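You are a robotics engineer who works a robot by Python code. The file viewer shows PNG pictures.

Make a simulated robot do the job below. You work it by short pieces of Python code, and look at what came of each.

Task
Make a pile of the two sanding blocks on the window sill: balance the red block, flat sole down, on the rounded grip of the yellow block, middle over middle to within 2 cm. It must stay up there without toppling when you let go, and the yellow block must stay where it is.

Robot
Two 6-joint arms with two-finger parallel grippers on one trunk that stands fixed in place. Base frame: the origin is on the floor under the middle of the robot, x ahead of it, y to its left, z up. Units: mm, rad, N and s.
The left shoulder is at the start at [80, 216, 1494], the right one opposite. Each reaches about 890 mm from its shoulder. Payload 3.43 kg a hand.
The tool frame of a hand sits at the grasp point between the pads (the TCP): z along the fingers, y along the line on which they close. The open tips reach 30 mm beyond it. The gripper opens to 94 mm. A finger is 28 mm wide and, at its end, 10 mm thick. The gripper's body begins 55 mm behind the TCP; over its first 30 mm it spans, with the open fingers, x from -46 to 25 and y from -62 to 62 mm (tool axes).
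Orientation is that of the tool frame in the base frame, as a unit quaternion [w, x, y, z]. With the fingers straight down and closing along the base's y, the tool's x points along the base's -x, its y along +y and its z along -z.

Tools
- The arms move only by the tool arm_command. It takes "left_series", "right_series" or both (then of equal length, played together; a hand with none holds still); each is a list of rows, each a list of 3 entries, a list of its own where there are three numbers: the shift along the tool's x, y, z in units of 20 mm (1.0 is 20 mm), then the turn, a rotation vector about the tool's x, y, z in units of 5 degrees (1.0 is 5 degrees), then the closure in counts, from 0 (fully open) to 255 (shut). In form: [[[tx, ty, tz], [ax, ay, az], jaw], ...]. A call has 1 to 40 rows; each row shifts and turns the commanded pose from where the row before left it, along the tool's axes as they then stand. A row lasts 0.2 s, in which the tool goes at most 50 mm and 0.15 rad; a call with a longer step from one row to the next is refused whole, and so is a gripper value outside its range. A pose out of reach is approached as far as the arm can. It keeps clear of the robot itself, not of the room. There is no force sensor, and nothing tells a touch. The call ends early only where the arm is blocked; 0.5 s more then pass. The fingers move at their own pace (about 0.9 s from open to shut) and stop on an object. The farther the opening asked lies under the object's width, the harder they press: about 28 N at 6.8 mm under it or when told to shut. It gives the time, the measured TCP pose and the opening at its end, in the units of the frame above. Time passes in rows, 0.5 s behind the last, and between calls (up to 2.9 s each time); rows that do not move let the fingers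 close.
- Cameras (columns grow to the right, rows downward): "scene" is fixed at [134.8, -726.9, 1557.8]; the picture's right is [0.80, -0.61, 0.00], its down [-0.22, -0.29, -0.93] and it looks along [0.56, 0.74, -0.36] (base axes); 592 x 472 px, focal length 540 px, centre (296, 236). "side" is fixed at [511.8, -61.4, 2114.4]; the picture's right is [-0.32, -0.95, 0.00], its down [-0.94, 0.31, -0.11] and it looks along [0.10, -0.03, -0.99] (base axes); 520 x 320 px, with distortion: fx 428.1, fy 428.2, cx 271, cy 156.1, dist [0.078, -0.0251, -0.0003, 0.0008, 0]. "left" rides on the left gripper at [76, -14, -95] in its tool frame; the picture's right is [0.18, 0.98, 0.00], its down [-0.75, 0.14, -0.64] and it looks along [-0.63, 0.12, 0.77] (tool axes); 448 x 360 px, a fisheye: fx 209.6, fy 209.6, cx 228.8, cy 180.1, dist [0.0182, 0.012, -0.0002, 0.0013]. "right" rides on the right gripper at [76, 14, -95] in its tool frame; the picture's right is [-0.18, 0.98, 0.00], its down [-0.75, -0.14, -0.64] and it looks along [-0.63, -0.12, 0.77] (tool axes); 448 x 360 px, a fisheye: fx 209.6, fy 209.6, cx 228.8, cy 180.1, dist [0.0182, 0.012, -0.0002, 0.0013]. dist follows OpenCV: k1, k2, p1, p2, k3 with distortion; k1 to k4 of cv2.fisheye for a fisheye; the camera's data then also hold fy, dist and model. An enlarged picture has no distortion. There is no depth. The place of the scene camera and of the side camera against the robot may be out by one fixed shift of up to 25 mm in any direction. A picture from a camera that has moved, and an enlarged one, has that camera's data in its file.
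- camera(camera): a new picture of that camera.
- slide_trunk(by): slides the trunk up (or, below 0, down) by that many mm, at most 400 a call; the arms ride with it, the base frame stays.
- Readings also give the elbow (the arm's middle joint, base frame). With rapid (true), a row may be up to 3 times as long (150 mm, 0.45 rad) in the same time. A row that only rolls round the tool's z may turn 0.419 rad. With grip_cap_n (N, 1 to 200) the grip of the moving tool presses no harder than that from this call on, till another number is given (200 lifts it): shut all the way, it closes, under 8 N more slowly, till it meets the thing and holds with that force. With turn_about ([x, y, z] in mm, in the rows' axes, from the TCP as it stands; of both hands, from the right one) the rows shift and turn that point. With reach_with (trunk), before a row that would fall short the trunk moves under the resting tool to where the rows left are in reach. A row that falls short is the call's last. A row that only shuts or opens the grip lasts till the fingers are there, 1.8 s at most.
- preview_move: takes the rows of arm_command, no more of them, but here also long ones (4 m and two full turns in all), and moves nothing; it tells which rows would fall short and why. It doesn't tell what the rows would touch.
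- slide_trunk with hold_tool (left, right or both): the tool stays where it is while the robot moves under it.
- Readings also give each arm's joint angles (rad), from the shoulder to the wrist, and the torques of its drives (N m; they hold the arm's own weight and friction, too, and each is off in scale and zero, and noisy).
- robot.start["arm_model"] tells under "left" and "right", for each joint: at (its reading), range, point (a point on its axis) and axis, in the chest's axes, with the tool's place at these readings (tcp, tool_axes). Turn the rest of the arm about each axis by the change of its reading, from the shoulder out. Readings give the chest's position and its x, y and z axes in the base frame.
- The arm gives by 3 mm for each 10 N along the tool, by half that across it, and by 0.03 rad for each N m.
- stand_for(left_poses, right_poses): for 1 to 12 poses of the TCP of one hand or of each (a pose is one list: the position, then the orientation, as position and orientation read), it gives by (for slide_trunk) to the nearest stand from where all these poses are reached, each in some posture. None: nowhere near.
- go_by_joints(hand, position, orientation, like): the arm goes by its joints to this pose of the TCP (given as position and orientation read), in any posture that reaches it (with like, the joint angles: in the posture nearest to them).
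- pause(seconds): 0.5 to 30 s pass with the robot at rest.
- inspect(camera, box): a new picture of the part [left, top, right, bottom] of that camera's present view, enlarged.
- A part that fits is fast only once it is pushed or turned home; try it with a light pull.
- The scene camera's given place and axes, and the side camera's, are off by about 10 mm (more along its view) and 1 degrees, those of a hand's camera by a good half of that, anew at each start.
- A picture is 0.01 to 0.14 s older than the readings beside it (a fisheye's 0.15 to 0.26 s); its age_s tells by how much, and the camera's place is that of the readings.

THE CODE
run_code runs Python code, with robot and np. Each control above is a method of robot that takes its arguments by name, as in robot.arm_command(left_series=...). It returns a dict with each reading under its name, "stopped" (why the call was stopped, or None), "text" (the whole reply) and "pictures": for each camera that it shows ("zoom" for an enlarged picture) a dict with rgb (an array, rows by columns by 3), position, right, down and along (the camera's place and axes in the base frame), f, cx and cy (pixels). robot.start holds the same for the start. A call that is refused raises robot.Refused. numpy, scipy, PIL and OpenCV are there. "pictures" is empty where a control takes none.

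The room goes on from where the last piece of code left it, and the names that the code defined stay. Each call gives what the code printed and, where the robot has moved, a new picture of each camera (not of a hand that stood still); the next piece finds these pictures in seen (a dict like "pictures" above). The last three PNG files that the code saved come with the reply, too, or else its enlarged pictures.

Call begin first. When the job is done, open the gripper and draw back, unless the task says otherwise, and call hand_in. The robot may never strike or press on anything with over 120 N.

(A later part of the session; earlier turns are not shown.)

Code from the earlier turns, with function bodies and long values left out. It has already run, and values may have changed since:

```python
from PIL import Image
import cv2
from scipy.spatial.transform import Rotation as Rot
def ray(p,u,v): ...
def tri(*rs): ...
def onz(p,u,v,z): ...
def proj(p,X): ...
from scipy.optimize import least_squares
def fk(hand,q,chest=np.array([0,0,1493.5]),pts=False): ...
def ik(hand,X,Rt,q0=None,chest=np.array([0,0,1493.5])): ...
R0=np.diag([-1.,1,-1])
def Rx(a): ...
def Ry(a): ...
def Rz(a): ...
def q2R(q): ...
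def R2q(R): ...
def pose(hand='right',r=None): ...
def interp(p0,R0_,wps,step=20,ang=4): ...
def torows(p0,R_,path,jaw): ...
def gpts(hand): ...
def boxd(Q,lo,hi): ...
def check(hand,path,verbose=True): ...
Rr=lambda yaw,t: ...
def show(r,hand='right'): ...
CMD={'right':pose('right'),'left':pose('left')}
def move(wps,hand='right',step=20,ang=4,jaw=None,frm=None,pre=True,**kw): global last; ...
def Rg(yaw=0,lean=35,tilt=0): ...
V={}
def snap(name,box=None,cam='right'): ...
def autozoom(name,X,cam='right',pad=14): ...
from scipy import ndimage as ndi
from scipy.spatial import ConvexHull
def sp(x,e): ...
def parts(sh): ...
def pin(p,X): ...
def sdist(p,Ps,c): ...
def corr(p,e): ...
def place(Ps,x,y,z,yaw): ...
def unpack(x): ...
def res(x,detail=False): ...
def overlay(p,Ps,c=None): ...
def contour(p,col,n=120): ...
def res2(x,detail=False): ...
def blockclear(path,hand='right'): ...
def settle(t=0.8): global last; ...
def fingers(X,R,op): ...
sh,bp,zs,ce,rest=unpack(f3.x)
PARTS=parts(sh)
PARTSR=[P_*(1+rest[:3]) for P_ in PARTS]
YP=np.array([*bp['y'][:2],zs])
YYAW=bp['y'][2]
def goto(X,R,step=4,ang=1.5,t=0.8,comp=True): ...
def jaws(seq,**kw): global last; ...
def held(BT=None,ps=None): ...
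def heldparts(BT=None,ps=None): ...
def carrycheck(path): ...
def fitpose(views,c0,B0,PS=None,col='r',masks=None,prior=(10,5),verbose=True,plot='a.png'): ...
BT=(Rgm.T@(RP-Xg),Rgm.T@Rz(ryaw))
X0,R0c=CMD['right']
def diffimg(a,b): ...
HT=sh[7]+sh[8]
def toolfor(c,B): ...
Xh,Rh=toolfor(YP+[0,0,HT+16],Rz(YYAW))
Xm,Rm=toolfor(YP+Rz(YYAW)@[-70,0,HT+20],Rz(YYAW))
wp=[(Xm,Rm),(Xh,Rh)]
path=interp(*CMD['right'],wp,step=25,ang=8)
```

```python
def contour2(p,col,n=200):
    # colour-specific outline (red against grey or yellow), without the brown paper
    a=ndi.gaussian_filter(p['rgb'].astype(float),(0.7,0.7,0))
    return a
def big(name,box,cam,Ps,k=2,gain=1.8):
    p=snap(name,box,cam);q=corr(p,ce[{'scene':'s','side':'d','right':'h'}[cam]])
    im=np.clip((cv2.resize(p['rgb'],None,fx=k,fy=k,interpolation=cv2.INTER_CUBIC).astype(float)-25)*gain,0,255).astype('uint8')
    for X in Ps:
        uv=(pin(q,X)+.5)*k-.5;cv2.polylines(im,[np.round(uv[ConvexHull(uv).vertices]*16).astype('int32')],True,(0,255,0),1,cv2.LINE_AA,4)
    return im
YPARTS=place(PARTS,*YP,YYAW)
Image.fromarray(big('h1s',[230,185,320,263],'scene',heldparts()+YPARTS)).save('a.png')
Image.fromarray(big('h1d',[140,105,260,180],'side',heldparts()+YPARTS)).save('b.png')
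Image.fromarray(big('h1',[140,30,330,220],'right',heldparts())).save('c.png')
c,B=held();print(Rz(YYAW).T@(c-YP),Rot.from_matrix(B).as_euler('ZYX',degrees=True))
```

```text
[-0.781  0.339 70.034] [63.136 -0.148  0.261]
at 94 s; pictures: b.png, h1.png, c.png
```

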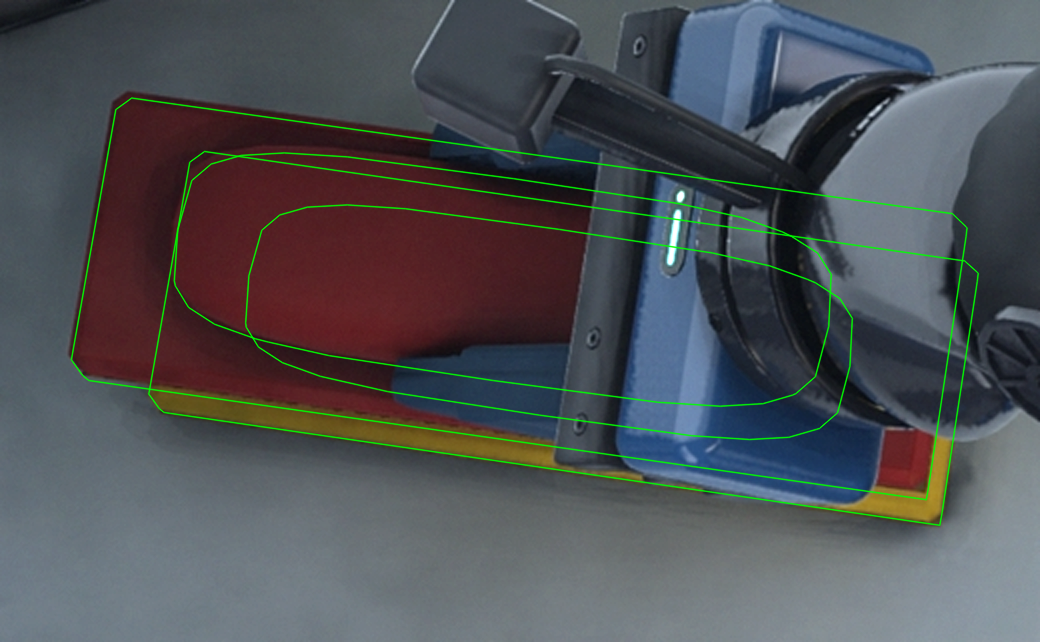

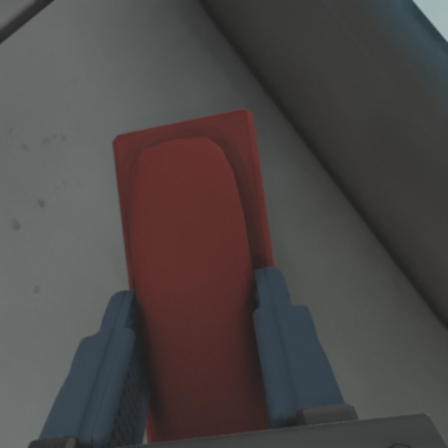

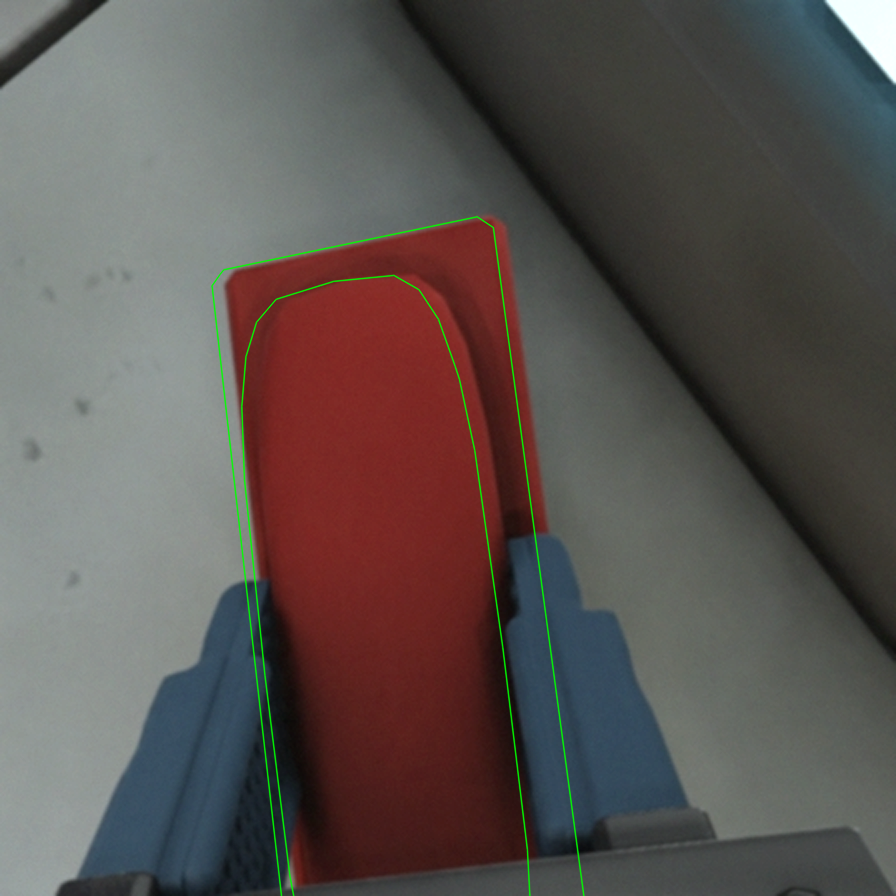

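View /workdir/runs/start0/a.png

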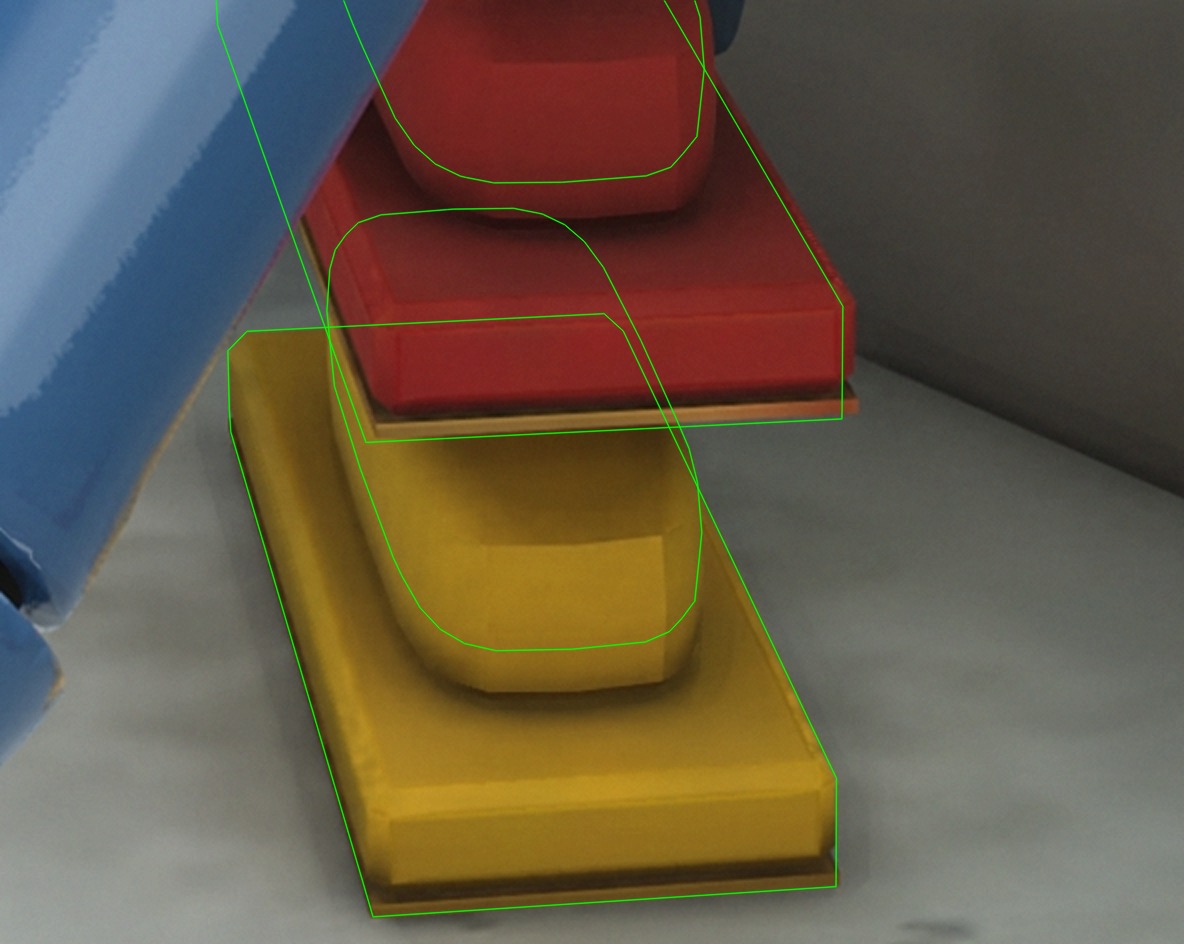

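```python
def edgefit(views,c0,B0,PS=None,col='r',it=3,verbose=True,plot='a.png'):
    # model-guided edge search along the normals of the projected outline
    PS=PS or PARTSR;c,B=c0.copy(),B0.copy()
    cams=[corr(V[n],ce[cam]) for n,cam,_ in views]
    for k in range(it):
        C=[]
        for (n,cam,mask),p in zip(views,cams):
            a=ndi.gaussian_filter(p['rgb'].astype(float),(.8,.8,0))
            W_=[P_@B.T+c for P_ in PS];pts=[]
            for X in W_:
                uv=pin(p,X);H=uv[ConvexHull(uv).vertices]
                for u0,u1 in zip(H,np.roll(H,-1,0)):
                    L=np.linalg.norm(u1-u0);nn=np.array([(u1-u0)[1],-(u1-u0)[0]])/L
                    for t in np.arange(2,L-1,5):
                        q=u0+(u1-u0)*t/L
                        if not mask(q) or sdist(p,W_,q[None])[0]<-0.2 if False else not mask(q): continue
                        pts.append((*q,*nn))
            pts=np.array(pts);pts=pts[sdist(p,W_,pts[:,:2])>-0.2]
            rad=[10,5,3.5][min(k,2)];ts=np.arange(-rad,rad+.01,.25);out=[]
            rg=a[...,0]-a[...,2] if cam!='d' else a[...,0]-a[...,1]
            for u,v,nx,ny in pts:
                pr=ndi.map_coordinates(rg,[v+ny*ts,u+nx*ts],order=1,mode='nearest');g=-np.gradient(pr)*4
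                i=np.argmax(g)
                if g[i]<2.5 or i<3 or i>len(ts)-4: continue
                w=np.clip(g,0,None)**2*(abs(ts-ts[i])<2);t=(w*ts).sum()/w.sum();out.append((u+nx*t,v+ny*t))
            C.append(np.array(out))
        def mk(x): return c+x[:3],Rot.from_rotvec(np.radians(x[3:])).as_matrix()@B
        def rs(x):
            cc,BB=mk(x);W_=[P_@BB.T+cc for P_ in PS];o=[]
            for p,ct,(n,cam,_) in zip(cams,C,views):
                d=sdist(p,W_,ct)*np.linalg.norm(cc-p['position'])/p['f']/(.3 if k else 1)
                o.append(np.sign(d)*np.sqrt(np.log1p(d*d))*(0.7 if cam!='h' else 0.15))
            return np.r_[np.concatenate(o),(cc-c0)/3,np.degrees(Rot.from_matrix(BB@B0.T).as_rotvec())/1]
        f=least_squares(rs,np.zeros(6));c,B=mk(f.x)
    if verbose: print('rel to yellow',Rz(YYAW).T@(c-YP)-[0,0,HT],'yaw/pitch/roll',Rot.from_matrix(Rz(YYAW).T@B).as_euler('ZYX',degrees=True),'sd',np.sqrt(np.diag(np.linalg.inv(f.jac.T@f.jac))))
    if plot:
        ims=[overlay(p,[P_@B.T+c for P_ in PS],ct) for p,ct in zip(cams,C)]
        H=max(i.shape[0] for i in ims)
        Image.fromarray(np.hstack([np.pad(i,((0,H-i.shape[0]),(0,0),(0,0))) for i in ims])).save(plot)
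    return c,B
def look(tag,c0=None,B0=None):
    if c0 is None: c0,B0=held()
    snap(tag+'h',[140,30,330,220]);snap(tag+'s',[230,185,320,263],'scene');snap(tag+'d',[140,105,260,180],'side')
    return edgefit([(tag+'h','h',lambda q:5<q[1]<262),(tag+'s','s',lambda q:q[1]>45 and q[0]>335),(tag+'d','d',lambda q:q[0]<185 or (q[0]>445 and q[1]>218))],c0,B0)
c,B=look('h2')
```

```text
rel to yellow [ 0.193 -1.319 16.685] yaw/pitch/roll [ 0.33  -0.005  0.188] sd [0.145 0.109 0.332 0.219 0.418 0.044]
at 94 s; pictures: h2s.png, h2d.png, a.png
```

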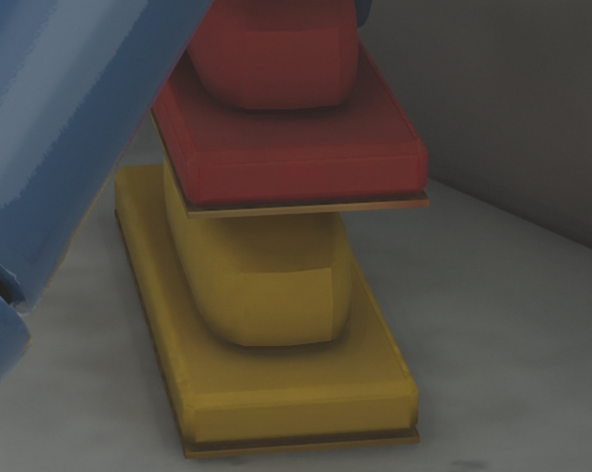

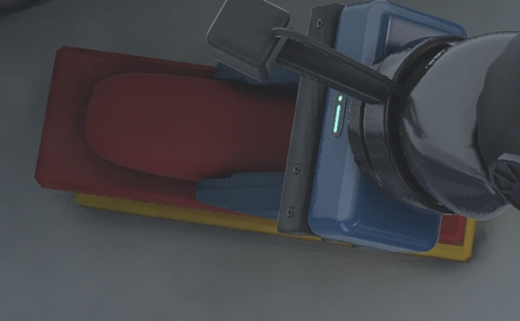

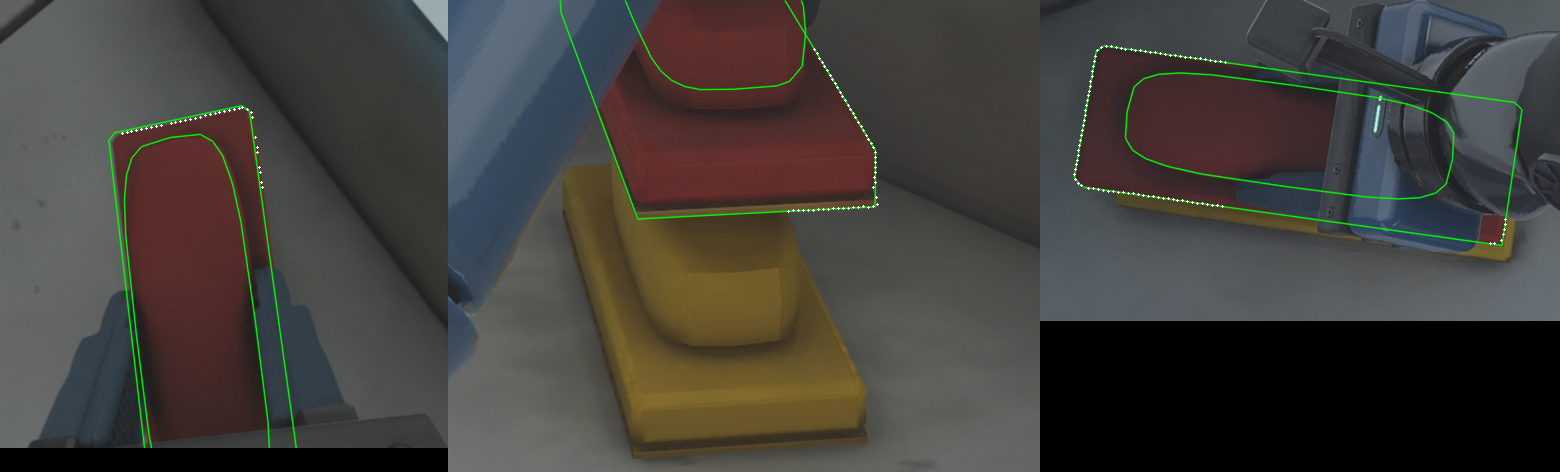

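```python
def nudge(d,rot=None,step=2,t=1.2):
    X0,R0c=CMD['right'];dW=Rz(YYAW)@np.array(d,float)
    dR=np.eye(3) if rot is None else Rz(YYAW)@Rot.from_euler('ZYX',rot,degrees=True).as_matrix()@Rz(YYAW).T
    move([(X0+dW,dR@R0c)],step=step,ang=.5);settle(t)
X,R=pose();BT=(R.T@(c-X),R.T@B)
nudge([0,1.3,-13.7],rot=[-.3,0,-.15])
c,B=look('h3')
```

```text
t 95.8 stopped None pos [668.9, 25.5, 1307.7] ori [-0.191, 0.796, 0.485, 0.306] open 44.3 
 q [-0.222, 0.78, 0.0, 1.536, 0.559, -1.759, 2.534] tau [0.44, 16.61, 0.99, 6.09, 0.56, 0.61, 0.01] chest [0.3, 0.8, 1504.1]
 err [-0.011 -1.18  -0.45 ] [0.368 0.251 0.099]
settled [ 668.9   25.5 1308. ] err [-0.011 -1.18  -0.15 ] [0.368 0.251 0.099] open 44.3 tau [0.01, 16.78, 0.95, 5.64, 0.57, 0.6, -0.02]
rel to yellow [ 0.224 -0.744  3.197] yaw/pitch/roll [-0.139  0.057  0.135] sd [0.121 0.098 0.274 0.159 0.257 0.041]
at 97 s; pictures: scene, right, side, h3s.png, h3d.png, a.png
```

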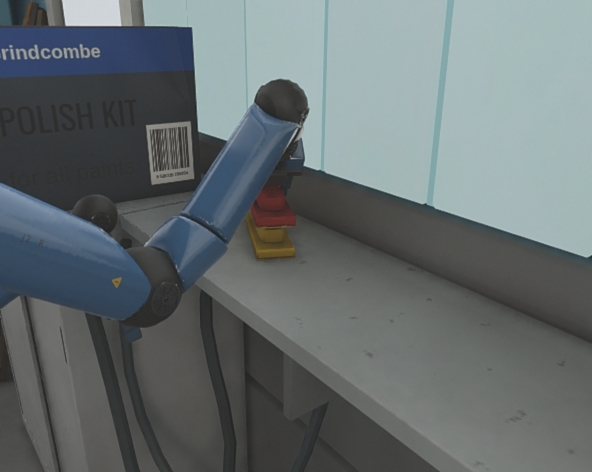

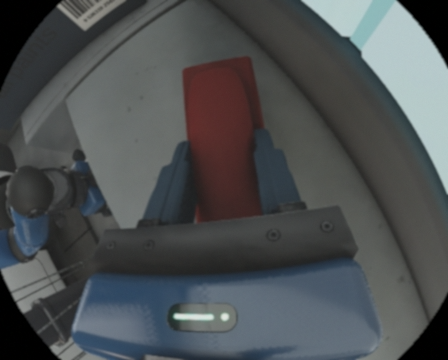

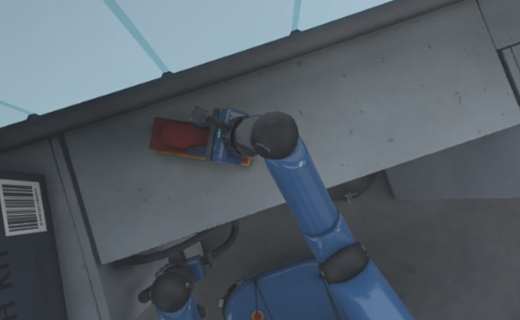

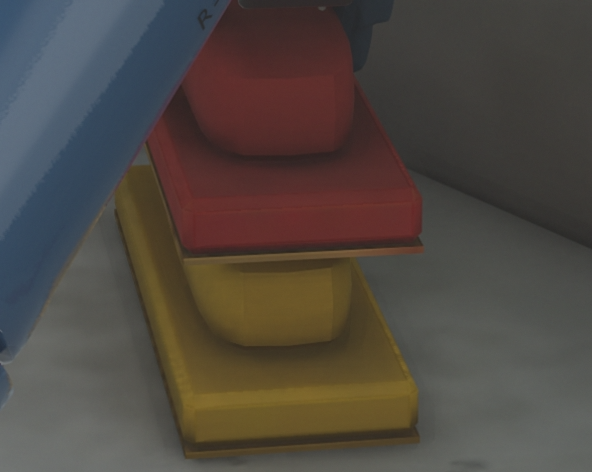

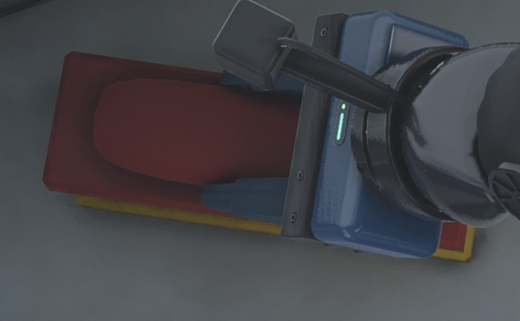

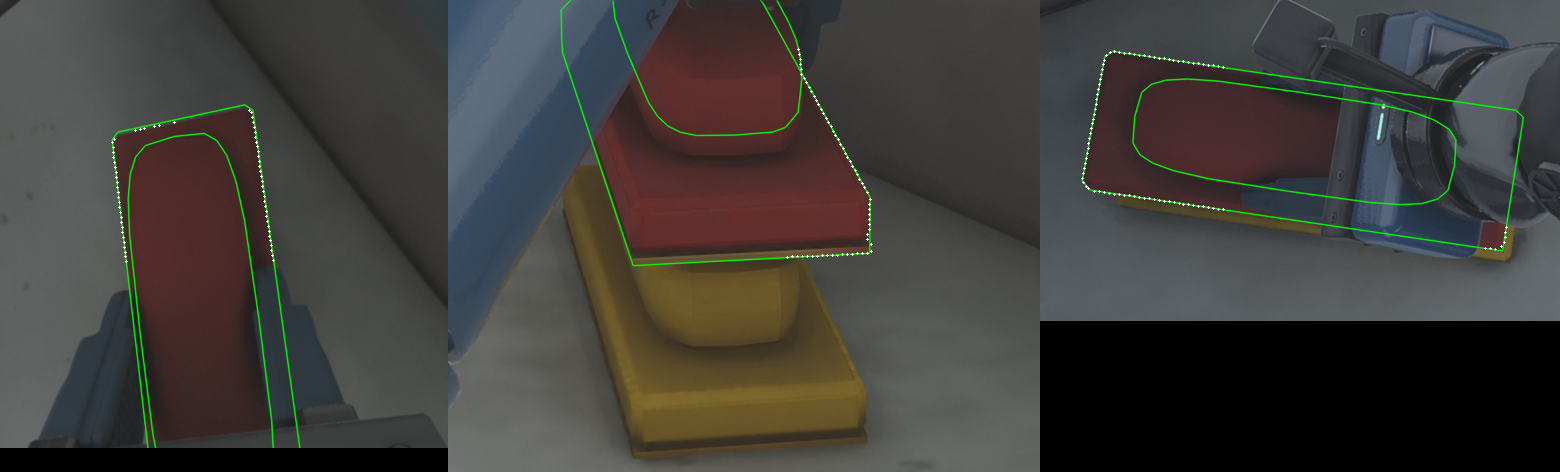

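```python
def tau(n=4):
    T=[robot.pause(seconds=.5)['right_joint torques'] for i in range(n)];return np.mean(T,0)
T0=tau();print('tau',T0)
nudge([0,.75,-2.0],step=1,t=.8);print('dtau',tau()-T0)
c,B=look('h4',c+[0,0,-2],B)
nudge([0,0,-1.3],step=.7,t=.8);print('dtau',tau()-T0)
c,B=look('h5',c+[0,0,-1],B)
```

```text
tau [ 0.305 16.825  0.973  5.857  0.545  0.603 -0.018]
t 100.1 stopped None pos [668.2, 26.4, 1306.4] ori [-0.191, 0.796, 0.485, 0.306] open 44.3 
 q [-0.222, 0.777, 0.0, 1.534, 0.557, -1.756, 2.532] tau [0.3, 16.59, 1.09, 5.81, 0.43, 0.66, 0.01] chest [0.2, 0.6, 1504.1]
 err [-0.043 -0.621  0.25 ] [0.368 0.251 0.099]
settled [ 668.2   26.4 1306.3] err [-0.043 -0.621  0.15 ] [0.368 0.251 0.099] open 44.3 tau [0.23, 16.79, 1.12, 5.73, 0.54, 0.58, -0.01]
dtau [-0.067  0.008 -0.098 -0.222 -0.015  0.012 -0.012]
rel to yellow [ 0.385 -0.386  0.625] yaw/pitch/roll [-0.141  0.236  0.253] sd [0.133 0.105 0.302 0.166 0.243 0.042]
t 103.6 stopped None pos [670.1, 26.7, 1305.9] ori [-0.191, 0.796, 0.485, 0.306] open 44.3 
 q [-0.222, 0.777, 0.0, 1.531, 0.557, -1.751, 2.531] tau [-0.01, 16.51, 0.95, 5.97, 0.53, 0.63, -0.01] chest [0.3, 0.7, 1504.1]
 err [ 1.857 -0.321  1.05 ] [0.368 0.251 0.099]
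settled [ 670.    26.6 1305.8] err [ 1.757 -0.421  0.95 ] [0.368 0.251 0.099] open 44.3 tau [0.43, 16.79, 0.92, 5.86, 0.54, 0.58, -0.02]
dtau [-0.087  0.1    0.002  0.05   0.02  -0.015 -0.018]
rel to yellow [ 0.869 -0.966 -0.651] yaw/pitch/roll [-0.146  0.327  0.202] sd [0.132 0.105 0.299 0.161 0.231 0.042]
at 106 s; pictures: scene, right, side, h5s.png, h5d.png, a.png
```

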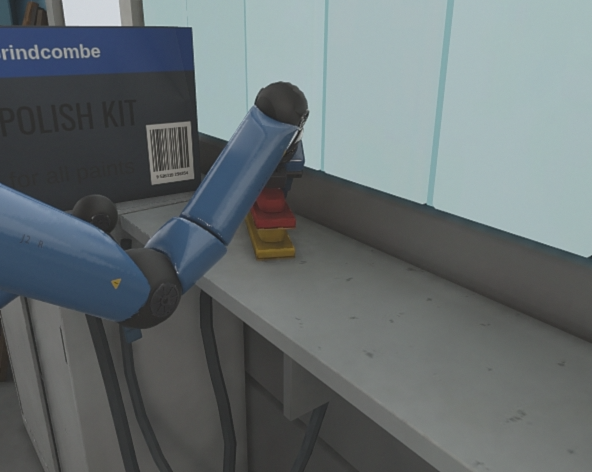

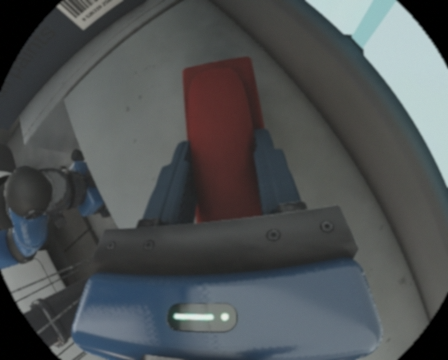

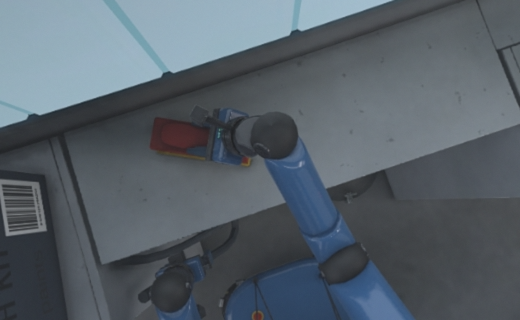

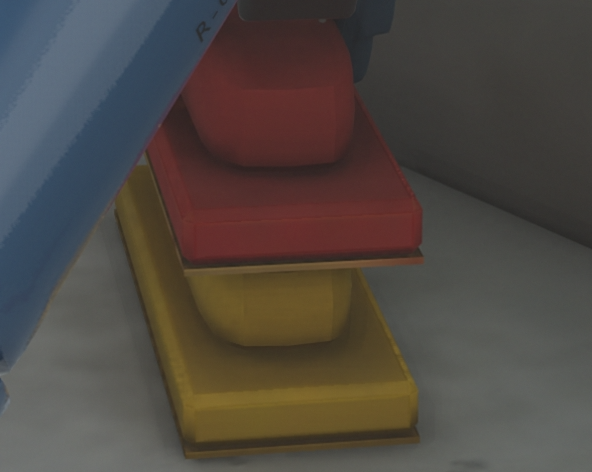

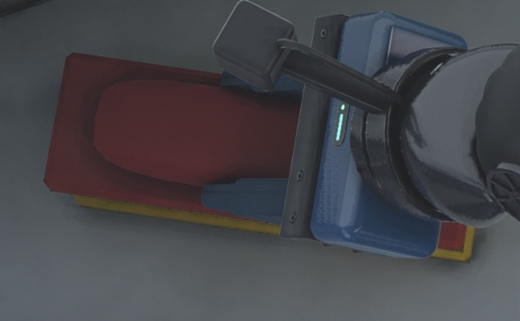

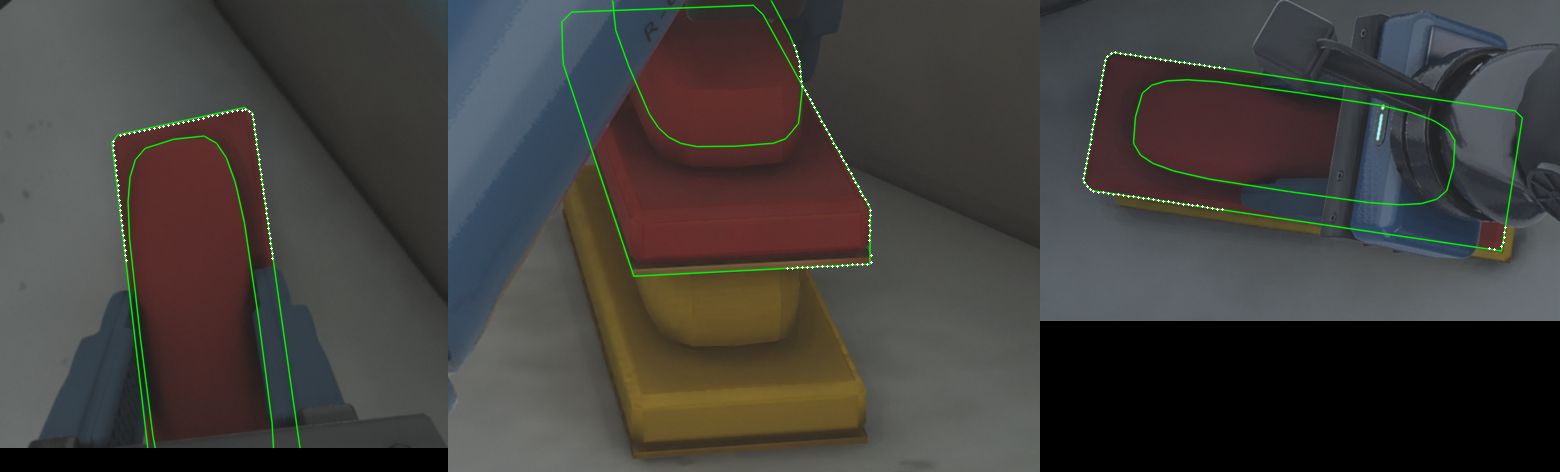

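```python
for i in range(3):
    nudge([-0.4,.7,-1.0] if i==0 else [0,0,-1.0],step=.7,t=.8);d=tau()-T0;print('dtau',d)
    c,B=look('h6',c+[0,0,-.7],B)
    if d[1]<-0.6 and d[5]<-0.08: break
```

```text
t 107.3 stopped None pos [669.1, 25.8, 1305.1] ori [-0.191, 0.796, 0.485, 0.306] open 44.3 
 q [-0.222, 0.773, 0.0, 1.534, 0.557, -1.752, 2.531] tau [0.48, 16.52, 1.47, 5.85, 0.65, 0.61, -0.04] chest [0.2, 0.7, 1504.1]
 err [ 1.662 -1.183  1.25 ] [0.368 0.251 0.099]
settled [ 669.1   25.8 1305. ] err [ 1.662 -1.183  1.15 ] [0.368 0.251 0.099] open 44.3 tau [0.4, 16.99, 0.95, 5.86, 0.53, 0.59, -0.04]
dtau [-0.137 -0.152 -0.043 -0.085  0.    -0.01  -0.005]
rel to yellow [-0.102 -0.74  -1.089] yaw/pitch/roll [-0.147  0.396  0.261] sd [0.127 0.102 0.289 0.157 0.23  0.041]
t 110.6 stopped None pos [667.9, 25.2, 1303.9] ori [-0.191, 0.796, 0.485, 0.306] open 44.3 
 q [-0.222, 0.771, 0.0, 1.538, 0.557, -1.754, 2.531] tau [0.15, 16.63, 1.01, 5.69, 0.54, 0.66, -0.02] chest [0.2, 0.7, 1504.1]
 err [ 0.462 -1.783  1.05 ] [0.368 0.251 0.099]
settled [ 668.    25.1 1304. ] err [ 0.562 -1.883  1.15 ] [0.368 0.251 0.099] open 44.3 tau [0.32, 16.68, 1.01, 5.85, 0.51, 0.6, -0.01]
dtau [-0.185 -0.152  0.     0.063  0.02  -0.032 -0.007]
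rel to yellow [-0.5   -0.104 -1.219] yaw/pitch/roll [-0.136  0.415  0.247] sd [0.13  0.102 0.3   0.162 0.23  0.041]
t 113.9 stopped None pos [667.8, 25.2, 1303.8] ori [-0.19, 0.796, 0.485, 0.308] open 44.3 
 q [-0.222, 0.77, 0.0, 1.539, 0.557, -1.749, 2.531] tau [-0.53, 15.03, 1.08, 5.53, 0.56, 0.43, -0.01] chest [-0.1, -0.0, 1505.0]
 err [ 0.362 -1.783  1.95 ] [0.388 0.013 0.021]
settled [ 667.7   25.2 1303.7] err [ 0.262 -1.783  1.85 ] [0.57  0.124 0.091] open 44.3 tau [-0.51, 14.89, 0.87, 4.96, 0.6, 0.25, -0.04]
dtau [-0.855 -1.527  0.128 -1.005  0.008 -0.35   0.013]
rel to yellow [-0.255  0.161 -1.469] yaw/pitch/roll [-0.234  0.111  0.138] sd [0.129 0.102 0.3   0.159 0.224 0.041]
at 117 s; pictures: scene, side, h6s.png, h6d.png, a.png
```

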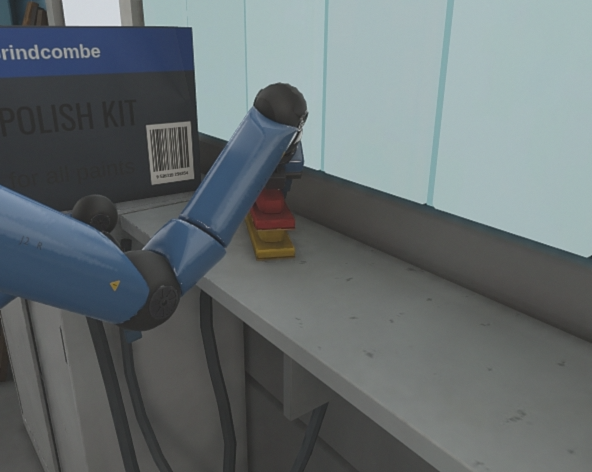

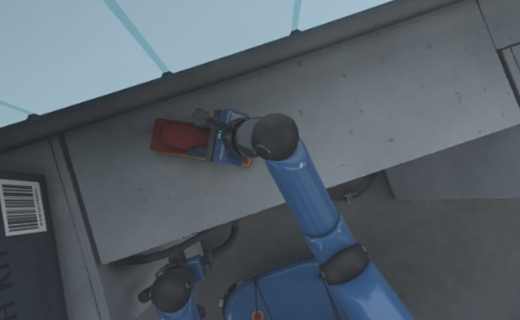

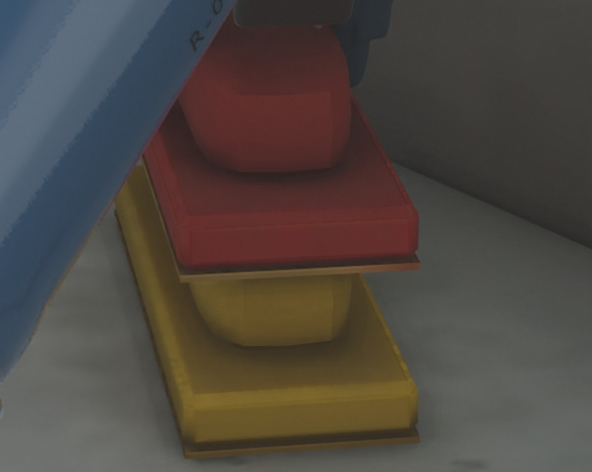

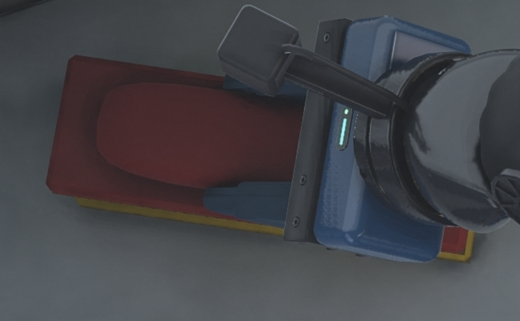

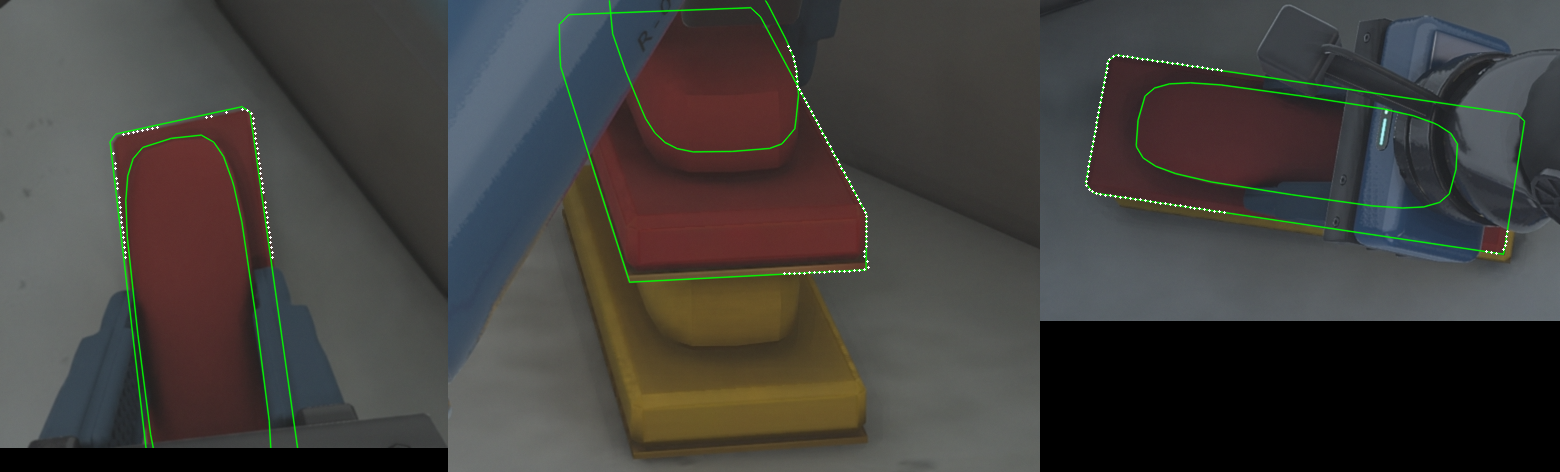

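```python
jaws([152,152,152,141,141,141,131,131,131,121,121,121]);settle(1.5)
c,B=look('h7',c,B)
print('dtau',tau()-T0)
c,B=look('h8',c,B)
```

```text
t 120.0 stopped None pos [668.5, 26.2, 1304.8] ori [-0.19, 0.797, 0.486, 0.305] open 49.5 
 q [-0.223, 0.771, 0.0, 1.536, 0.555, -1.752, 2.531] tau [0.42, 15.24, 1.14, 4.95, 0.37, 0.41, 0.0] chest [-0.1, 0.3, 1504.9]
settled [ 668.5   26.2 1304.8] err [ 1.062 -0.783  2.95 ] [0.164 0.3   0.121] open 49.5 tau [0.47, 15.71, 0.95, 5.1, 0.34, 0.41, 0.01]
rel to yellow [-0.193  0.189 -1.76 ] yaw/pitch/roll [-0.211 -0.238 -0.057] sd [0.136 0.103 0.311 0.171 0.239 0.041]
dtau [-0.073 -1.2   -0.082 -0.815 -0.185 -0.213  0.   ]
rel to yellow [-0.178  0.181 -1.792] yaw/pitch/roll [-0.204 -0.238 -0.081] sd [0.136 0.101 0.308 0.17  0.238 0.041]
at 123 s; pictures: scene, right, side, h8s.png, h8d.png, a.png
```

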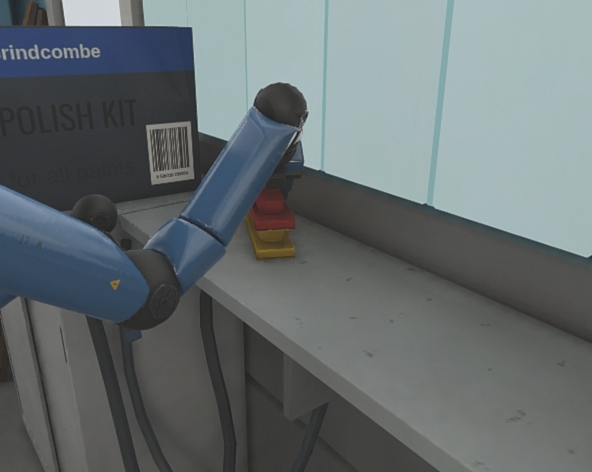

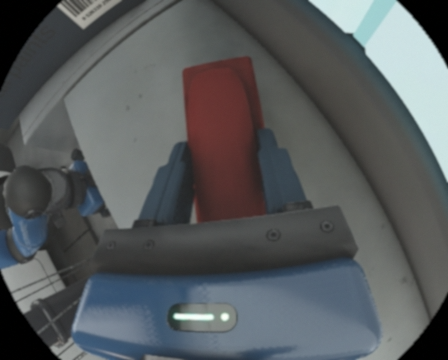

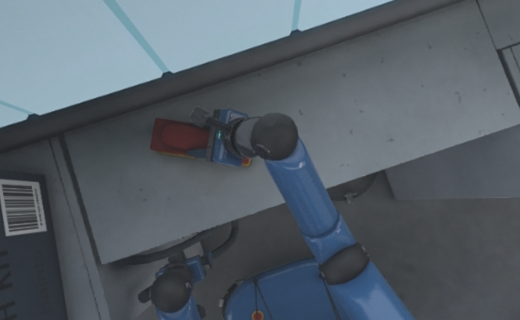

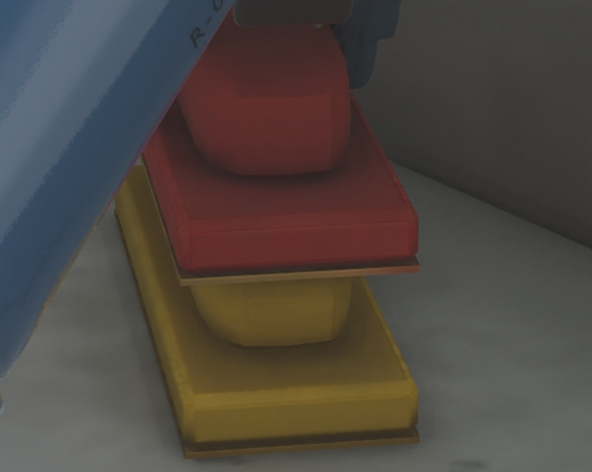

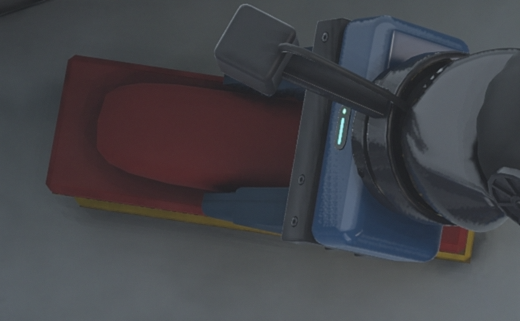

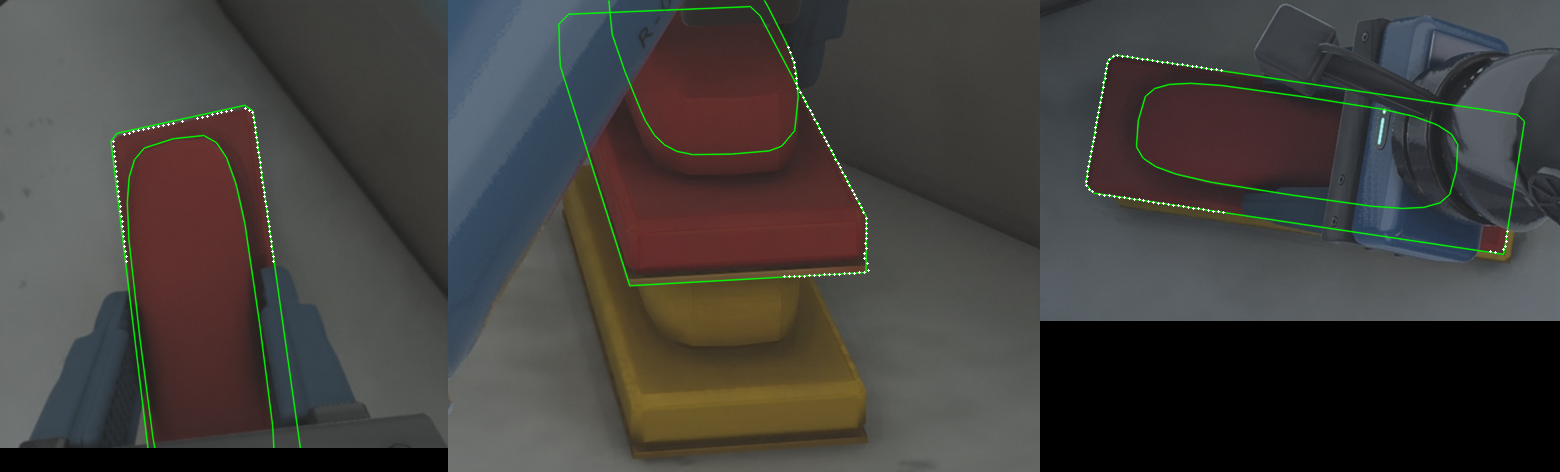

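```python
jaws([110,98,86,74,60,45,30,15,0,0]);settle(1.5)
c,B=look('h9',c,B)
rel=Rot.from_matrix(Rz(YYAW).T@B).as_euler('ZYX',degrees=True)
X0,R0c=CMD['right']
wp=[(X0+Rz(YYAW)@[-4,0,15],R0c),(X0+Rz(YYAW)@[-25,0,60],R0c)]
check('right',interp(*CMD['right'],wp,step=15))
if abs(rel[1:]).max()<1.5:
    move(wp,step=4);settle(2)
    snap('e1s',[230,175,320,263],'scene')
```

```text
t 125.8 stopped None pos [668.6, 26.0, 1304.5] ori [-0.192, 0.797, 0.485, 0.305] open 93.7 
 q [-0.222, 0.771, 0.0, 1.534, 0.555, -1.752, 2.532] tau [0.24, 16.04, 1.03, 5.27, 0.35, 0.37, -0.02] chest [-0.1, 0.4, 1504.9]
settled [ 668.5   26.  1304.6] err [ 1.062 -0.983  2.75 ] [0.382 0.433 0.1  ] open 93.7 tau [0.19, 15.41, 0.97, 5.13, 0.38, 0.35, -0.02]
rel to yellow [-0.172  0.178 -1.786] yaw/pitch/roll [-0.206 -0.256 -0.111] sd [0.132 0.1   0.299 0.166 0.237 0.041]
[ 667.   25. 1309.] [-0.22  0.77  0.    1.55  0.55 -1.76  2.53] 0.244 sill/win/cab/arm [ 83.  51. 535.  92.] elb [ 353. -154. 1272.]
[ 666.   23. 1317.] [-0.22  0.78 -0.    1.56  0.56 -1.78  2.54] 0.227 sill/win/cab/arm [ 90.  52. 536.  93.] elb [ 355. -154. 1275.]
[ 663.   19. 1328.] [-0.21  0.8  -0.    1.57  0.56 -1.81  2.55] 0.198 sill/win/cab/arm [101.  54. 536.  95.] elb [ 358. -156. 1278.]
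[ 661.   14. 1339.] [-0.2   0.81  0.    1.59  0.57 -1.84  2.57] 0.169 sill/win/cab/arm [113.  57. 535.  97.] elb [ 362. -157. 1282.]
[ 658.    9. 1351.] [-0.2   0.82 -0.    1.61  0.58 -1.87  2.58] 0.141 sill/win/cab/arm [124.  59. 535. 100.] elb [ 365. -159. 1286.]
[ 656.    5. 1362.] [-0.19  0.84 -0.    1.62  0.59 -1.89  2.59] 0.114 sill/win/cab/arm [135.  62. 535. 100.] elb [ 369. -160. 1290.]
t 131.0 stopped None pos [657.0, 3.0, 1364.2] ori [-0.191, 0.797, 0.485, 0.305] open 93.7 
 q [-0.183, 0.845, 0.0, 1.618, 0.6, -1.899, 2.597] tau [0.13, 16.11, 0.88, 4.55, 0.29, 0.33, 0.01] chest [-0.2, 0.3, 1504.9]
 err [ 0.931 -1.718  2.35 ] [0.291 0.377 0.065]
settled [ 657.     3.2 1363.7] err [ 0.931 -1.518  1.85 ] [0.382 0.433 0.1  ] open 93.7 tau [0.06, 15.81, 1.01, 4.55, 0.29, 0.36, -0.01]
at 133 s; pictures: scene, right, side, h9d.png, a.png, e1s.png
```

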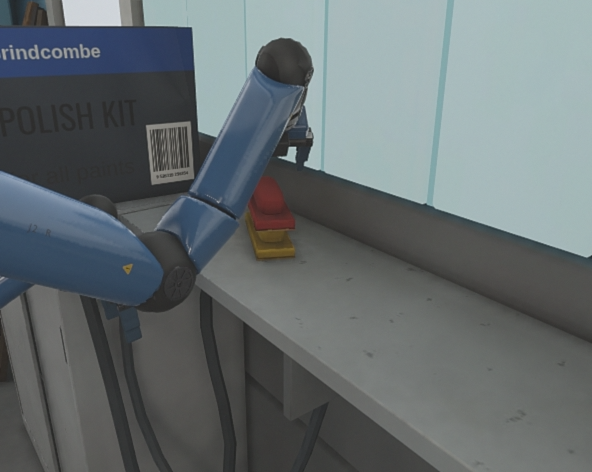

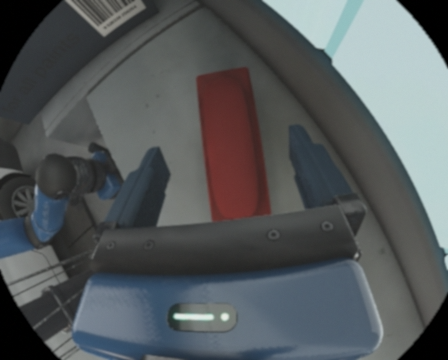

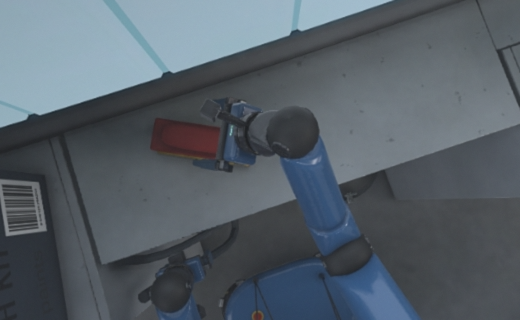

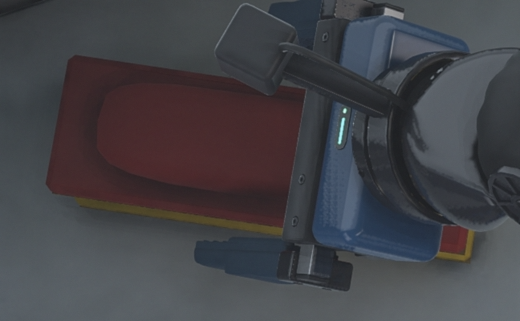

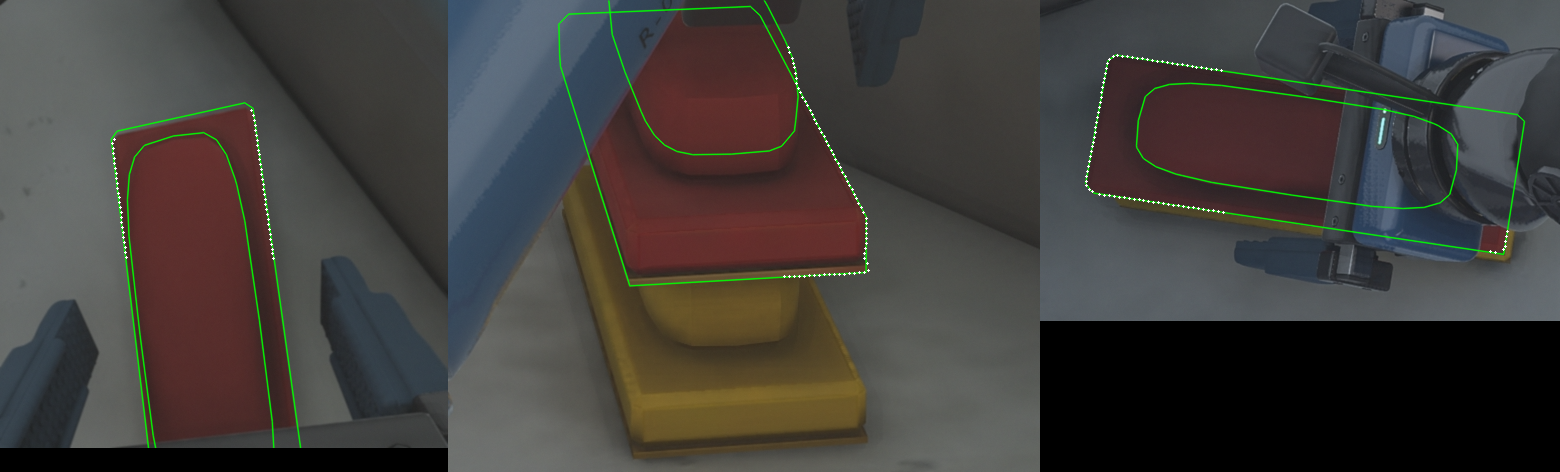

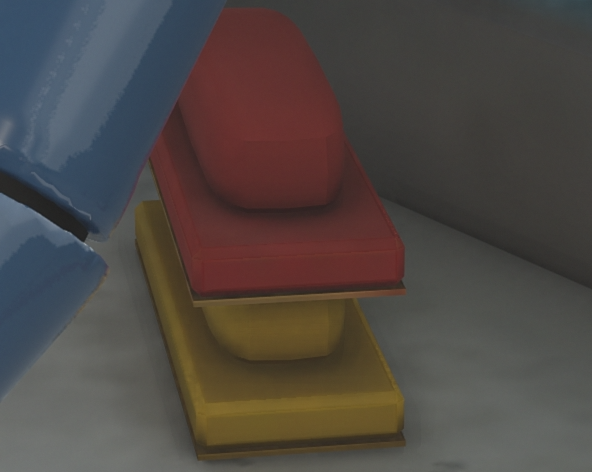

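```python
wp=[([625,-70,1365],Rg(-27,46,14)),([590,-200,1360],Rg(-20,42,34)),([590,-350,1345],Rz(-5)@Ry(-48)@R0@Rz(50)),([560,-430,1349],Rr(-20,48))]
path=interp(*CMD['right'],wp,step=25,ang=8);check('right',path)
def pileclear(path):
    return [round(boxd((gpts('right')@R.T+X-YP)@Rz(YYAW),(-100,-33,0),(100,33,105))) for X,R in path]
print(pileclear(path))
```

```text
[ 648.  -14. 1363.] [-0.16  0.8  -0.    1.71  0.59 -1.9   2.55] 0.105 sill/win/cab/arm [133.  69. 520.  99.] elb [ 361. -170. 1278.]
[ 641.  -33. 1363.] [-0.13  0.76  0.    1.79  0.59 -1.91  2.51] 0.1 sill/win/cab/arm [130.  76. 505.  98.] elb [ 353. -179. 1267.]
[ 633.  -51. 1364.] [-0.1   0.72 -0.    1.86  0.59 -1.91  2.46] 0.1 sill/win/cab/arm [128.  84. 490.  98.] elb [ 345. -189. 1257.]
[ 625.  -70. 1365.] [-0.07  0.68  0.    1.93  0.6  -1.9   2.42] 0.105 sill/win/cab/arm [125.  92. 476. 100.] elb [ 336. -198. 1247.]
[ 619.  -92. 1364.] [-0.02  0.66 -0.    1.98  0.61 -1.91  2.35] 0.094 sill/win/cab/arm [122.  98. 460. 103.] elb [ 331. -209. 1241.]
[ 613. -113. 1363.] [ 0.02  0.64  0.    2.02  0.62 -1.92  2.28] 0.086 sill/win/cab/arm [118. 104. 445. 106.] elb [ 325. -220. 1235.]
[ 608. -135. 1362.] [ 0.06  0.61 -0.    2.06  0.64 -1.93  2.21] 0.082 sill/win/cab/arm [115. 111. 430. 109.] elb [ 318. -231. 1230.]
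[ 602. -157. 1362.] [ 0.11  0.59 -0.    2.09  0.66 -1.93  2.14] 0.081 sill/win/cab/arm [111. 117. 415. 114.] elb [ 311. -242. 1225.]
[ 596. -178. 1361.] [ 0.16  0.57  0.    2.12  0.68 -1.92  2.06] 0.084 sill/win/cab/arm [108. 122. 399. 118.] elb [ 304. -252. 1220.]
[ 590. -200. 1360.] [ 0.22  0.55  0.    2.14  0.7  -1.92  1.99] 0.091 sill/win/cab/arm [105. 128. 378. 122.] elb [ 296. -263. 1216.]
[ 590. -217. 1358.] [ 0.23  0.57  0.    2.14  0.65 -1.96  1.86] 0.048 sill/win/cab/arm [101. 128. 364. 122.] elb [ 300. -267. 1219.]
[ 590. -233. 1357.] [ 0.24  0.58 -0.    2.14  0.6  -1.99  1.73] 0.016 sill/win/cab/arm [ 98. 128. 351. 123.] elb [ 302. -270. 1222.]
[ 590. -250. 1355.] [ 0.25  0.58 -0.    2.15  0.53 -2.01  1.6 ] -0.005 sill/win/cab/arm [ 95. 129. 334. 124.] elb [ 303. -273. 1223.]
[ 590. -267. 1353.] [ 0.26  0.58 -0.    2.15  0.47 -2.02  1.46] -0.015 sill/win/cab/arm [ 94. 129. 317. 124.] elb [ 303. -276. 1223.]
[ 590. -283. 1352.] [ 0.27  0.58  0.    2.16  0.41 -2.02  1.32] -0.012 sill/win/cab/arm [ 93. 130. 302. 126.] elb [ 301. -278. 1222.]
[ 590. -300. 1350.] [ 0.29  0.57 -0.    2.17  0.34 -2.    1.18] 0.003 sill/win/cab/arm [ 91. 130. 288. 128.] elb [ 298. -279. 1221.]
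[ 590. -317. 1348.] [ 0.3   0.56 -0.    2.17  0.28 -1.98  1.04] 0.031 sill/win/cab/arm [ 89. 131. 276. 129.] elb [ 294. -281. 1218.]
[ 590. -333. 1347.] [ 0.31  0.54 -0.    2.18  0.23 -1.93  0.9 ] 0.072 sill/win/cab/arm [ 89. 132. 257. 131.] elb [ 288. -282. 1214.]
[ 590. -350. 1345.] [ 0.33  0.52  0.    2.19  0.19 -1.88  0.77] 0.125 sill/win/cab/arm [ 89. 134. 237. 134.] elb [ 281. -283. 1209.]
[ 585. -363. 1346.] [ 0.35  0.53  0.    2.19  0.17 -1.9   0.63] 0.108 sill/win/cab/arm [ 93. 140. 223. 135.] elb [ 281. -288. 1210.]
[ 580. -377. 1346.] [ 0.37  0.53  0.    2.19  0.15 -1.91  0.5 ] 0.097 sill/win/cab/arm [ 98. 146. 211. 137.] elb [ 281. -292. 1211.]
[ 575. -390. 1347.] [ 0.39  0.53  0.    2.2   0.13 -1.92  0.36] 0.092 sill/win/cab/arm [104. 153. 201. 139.] elb [ 279. -297. 1212.]
[ 570. -403. 1348.] [ 0.41  0.53  0.    2.2   0.11 -1.91  0.23] 0.093 sill/win/cab/arm [110. 160. 191. 141.] elb [ 278. -301. 1211.]
[ 565. -417. 1348.] [ 0.43  0.53  0.    2.2   0.09 -1.91  0.09] 0.1 sill/win/cab/arm [116. 167. 180. 143.] elb [ 275. -304. 1211.]
[ 560. -430. 1349.] [ 0.45  0.52  0.    2.21  0.08 -1.89 -0.04] 0.113 sill/win/cab/arm [124. 175. 172. 146.] elb [ 272. -308. 1210.]
[27, 24, 21, 20, 32, 43, 60, 80, 102, 124, 143, 162, 173, 185, 196, 207, 215, 221, 229, 244, 262, 275, 288, 302, 317]
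at 133 s; pictures: none, as the robot has not moved
```

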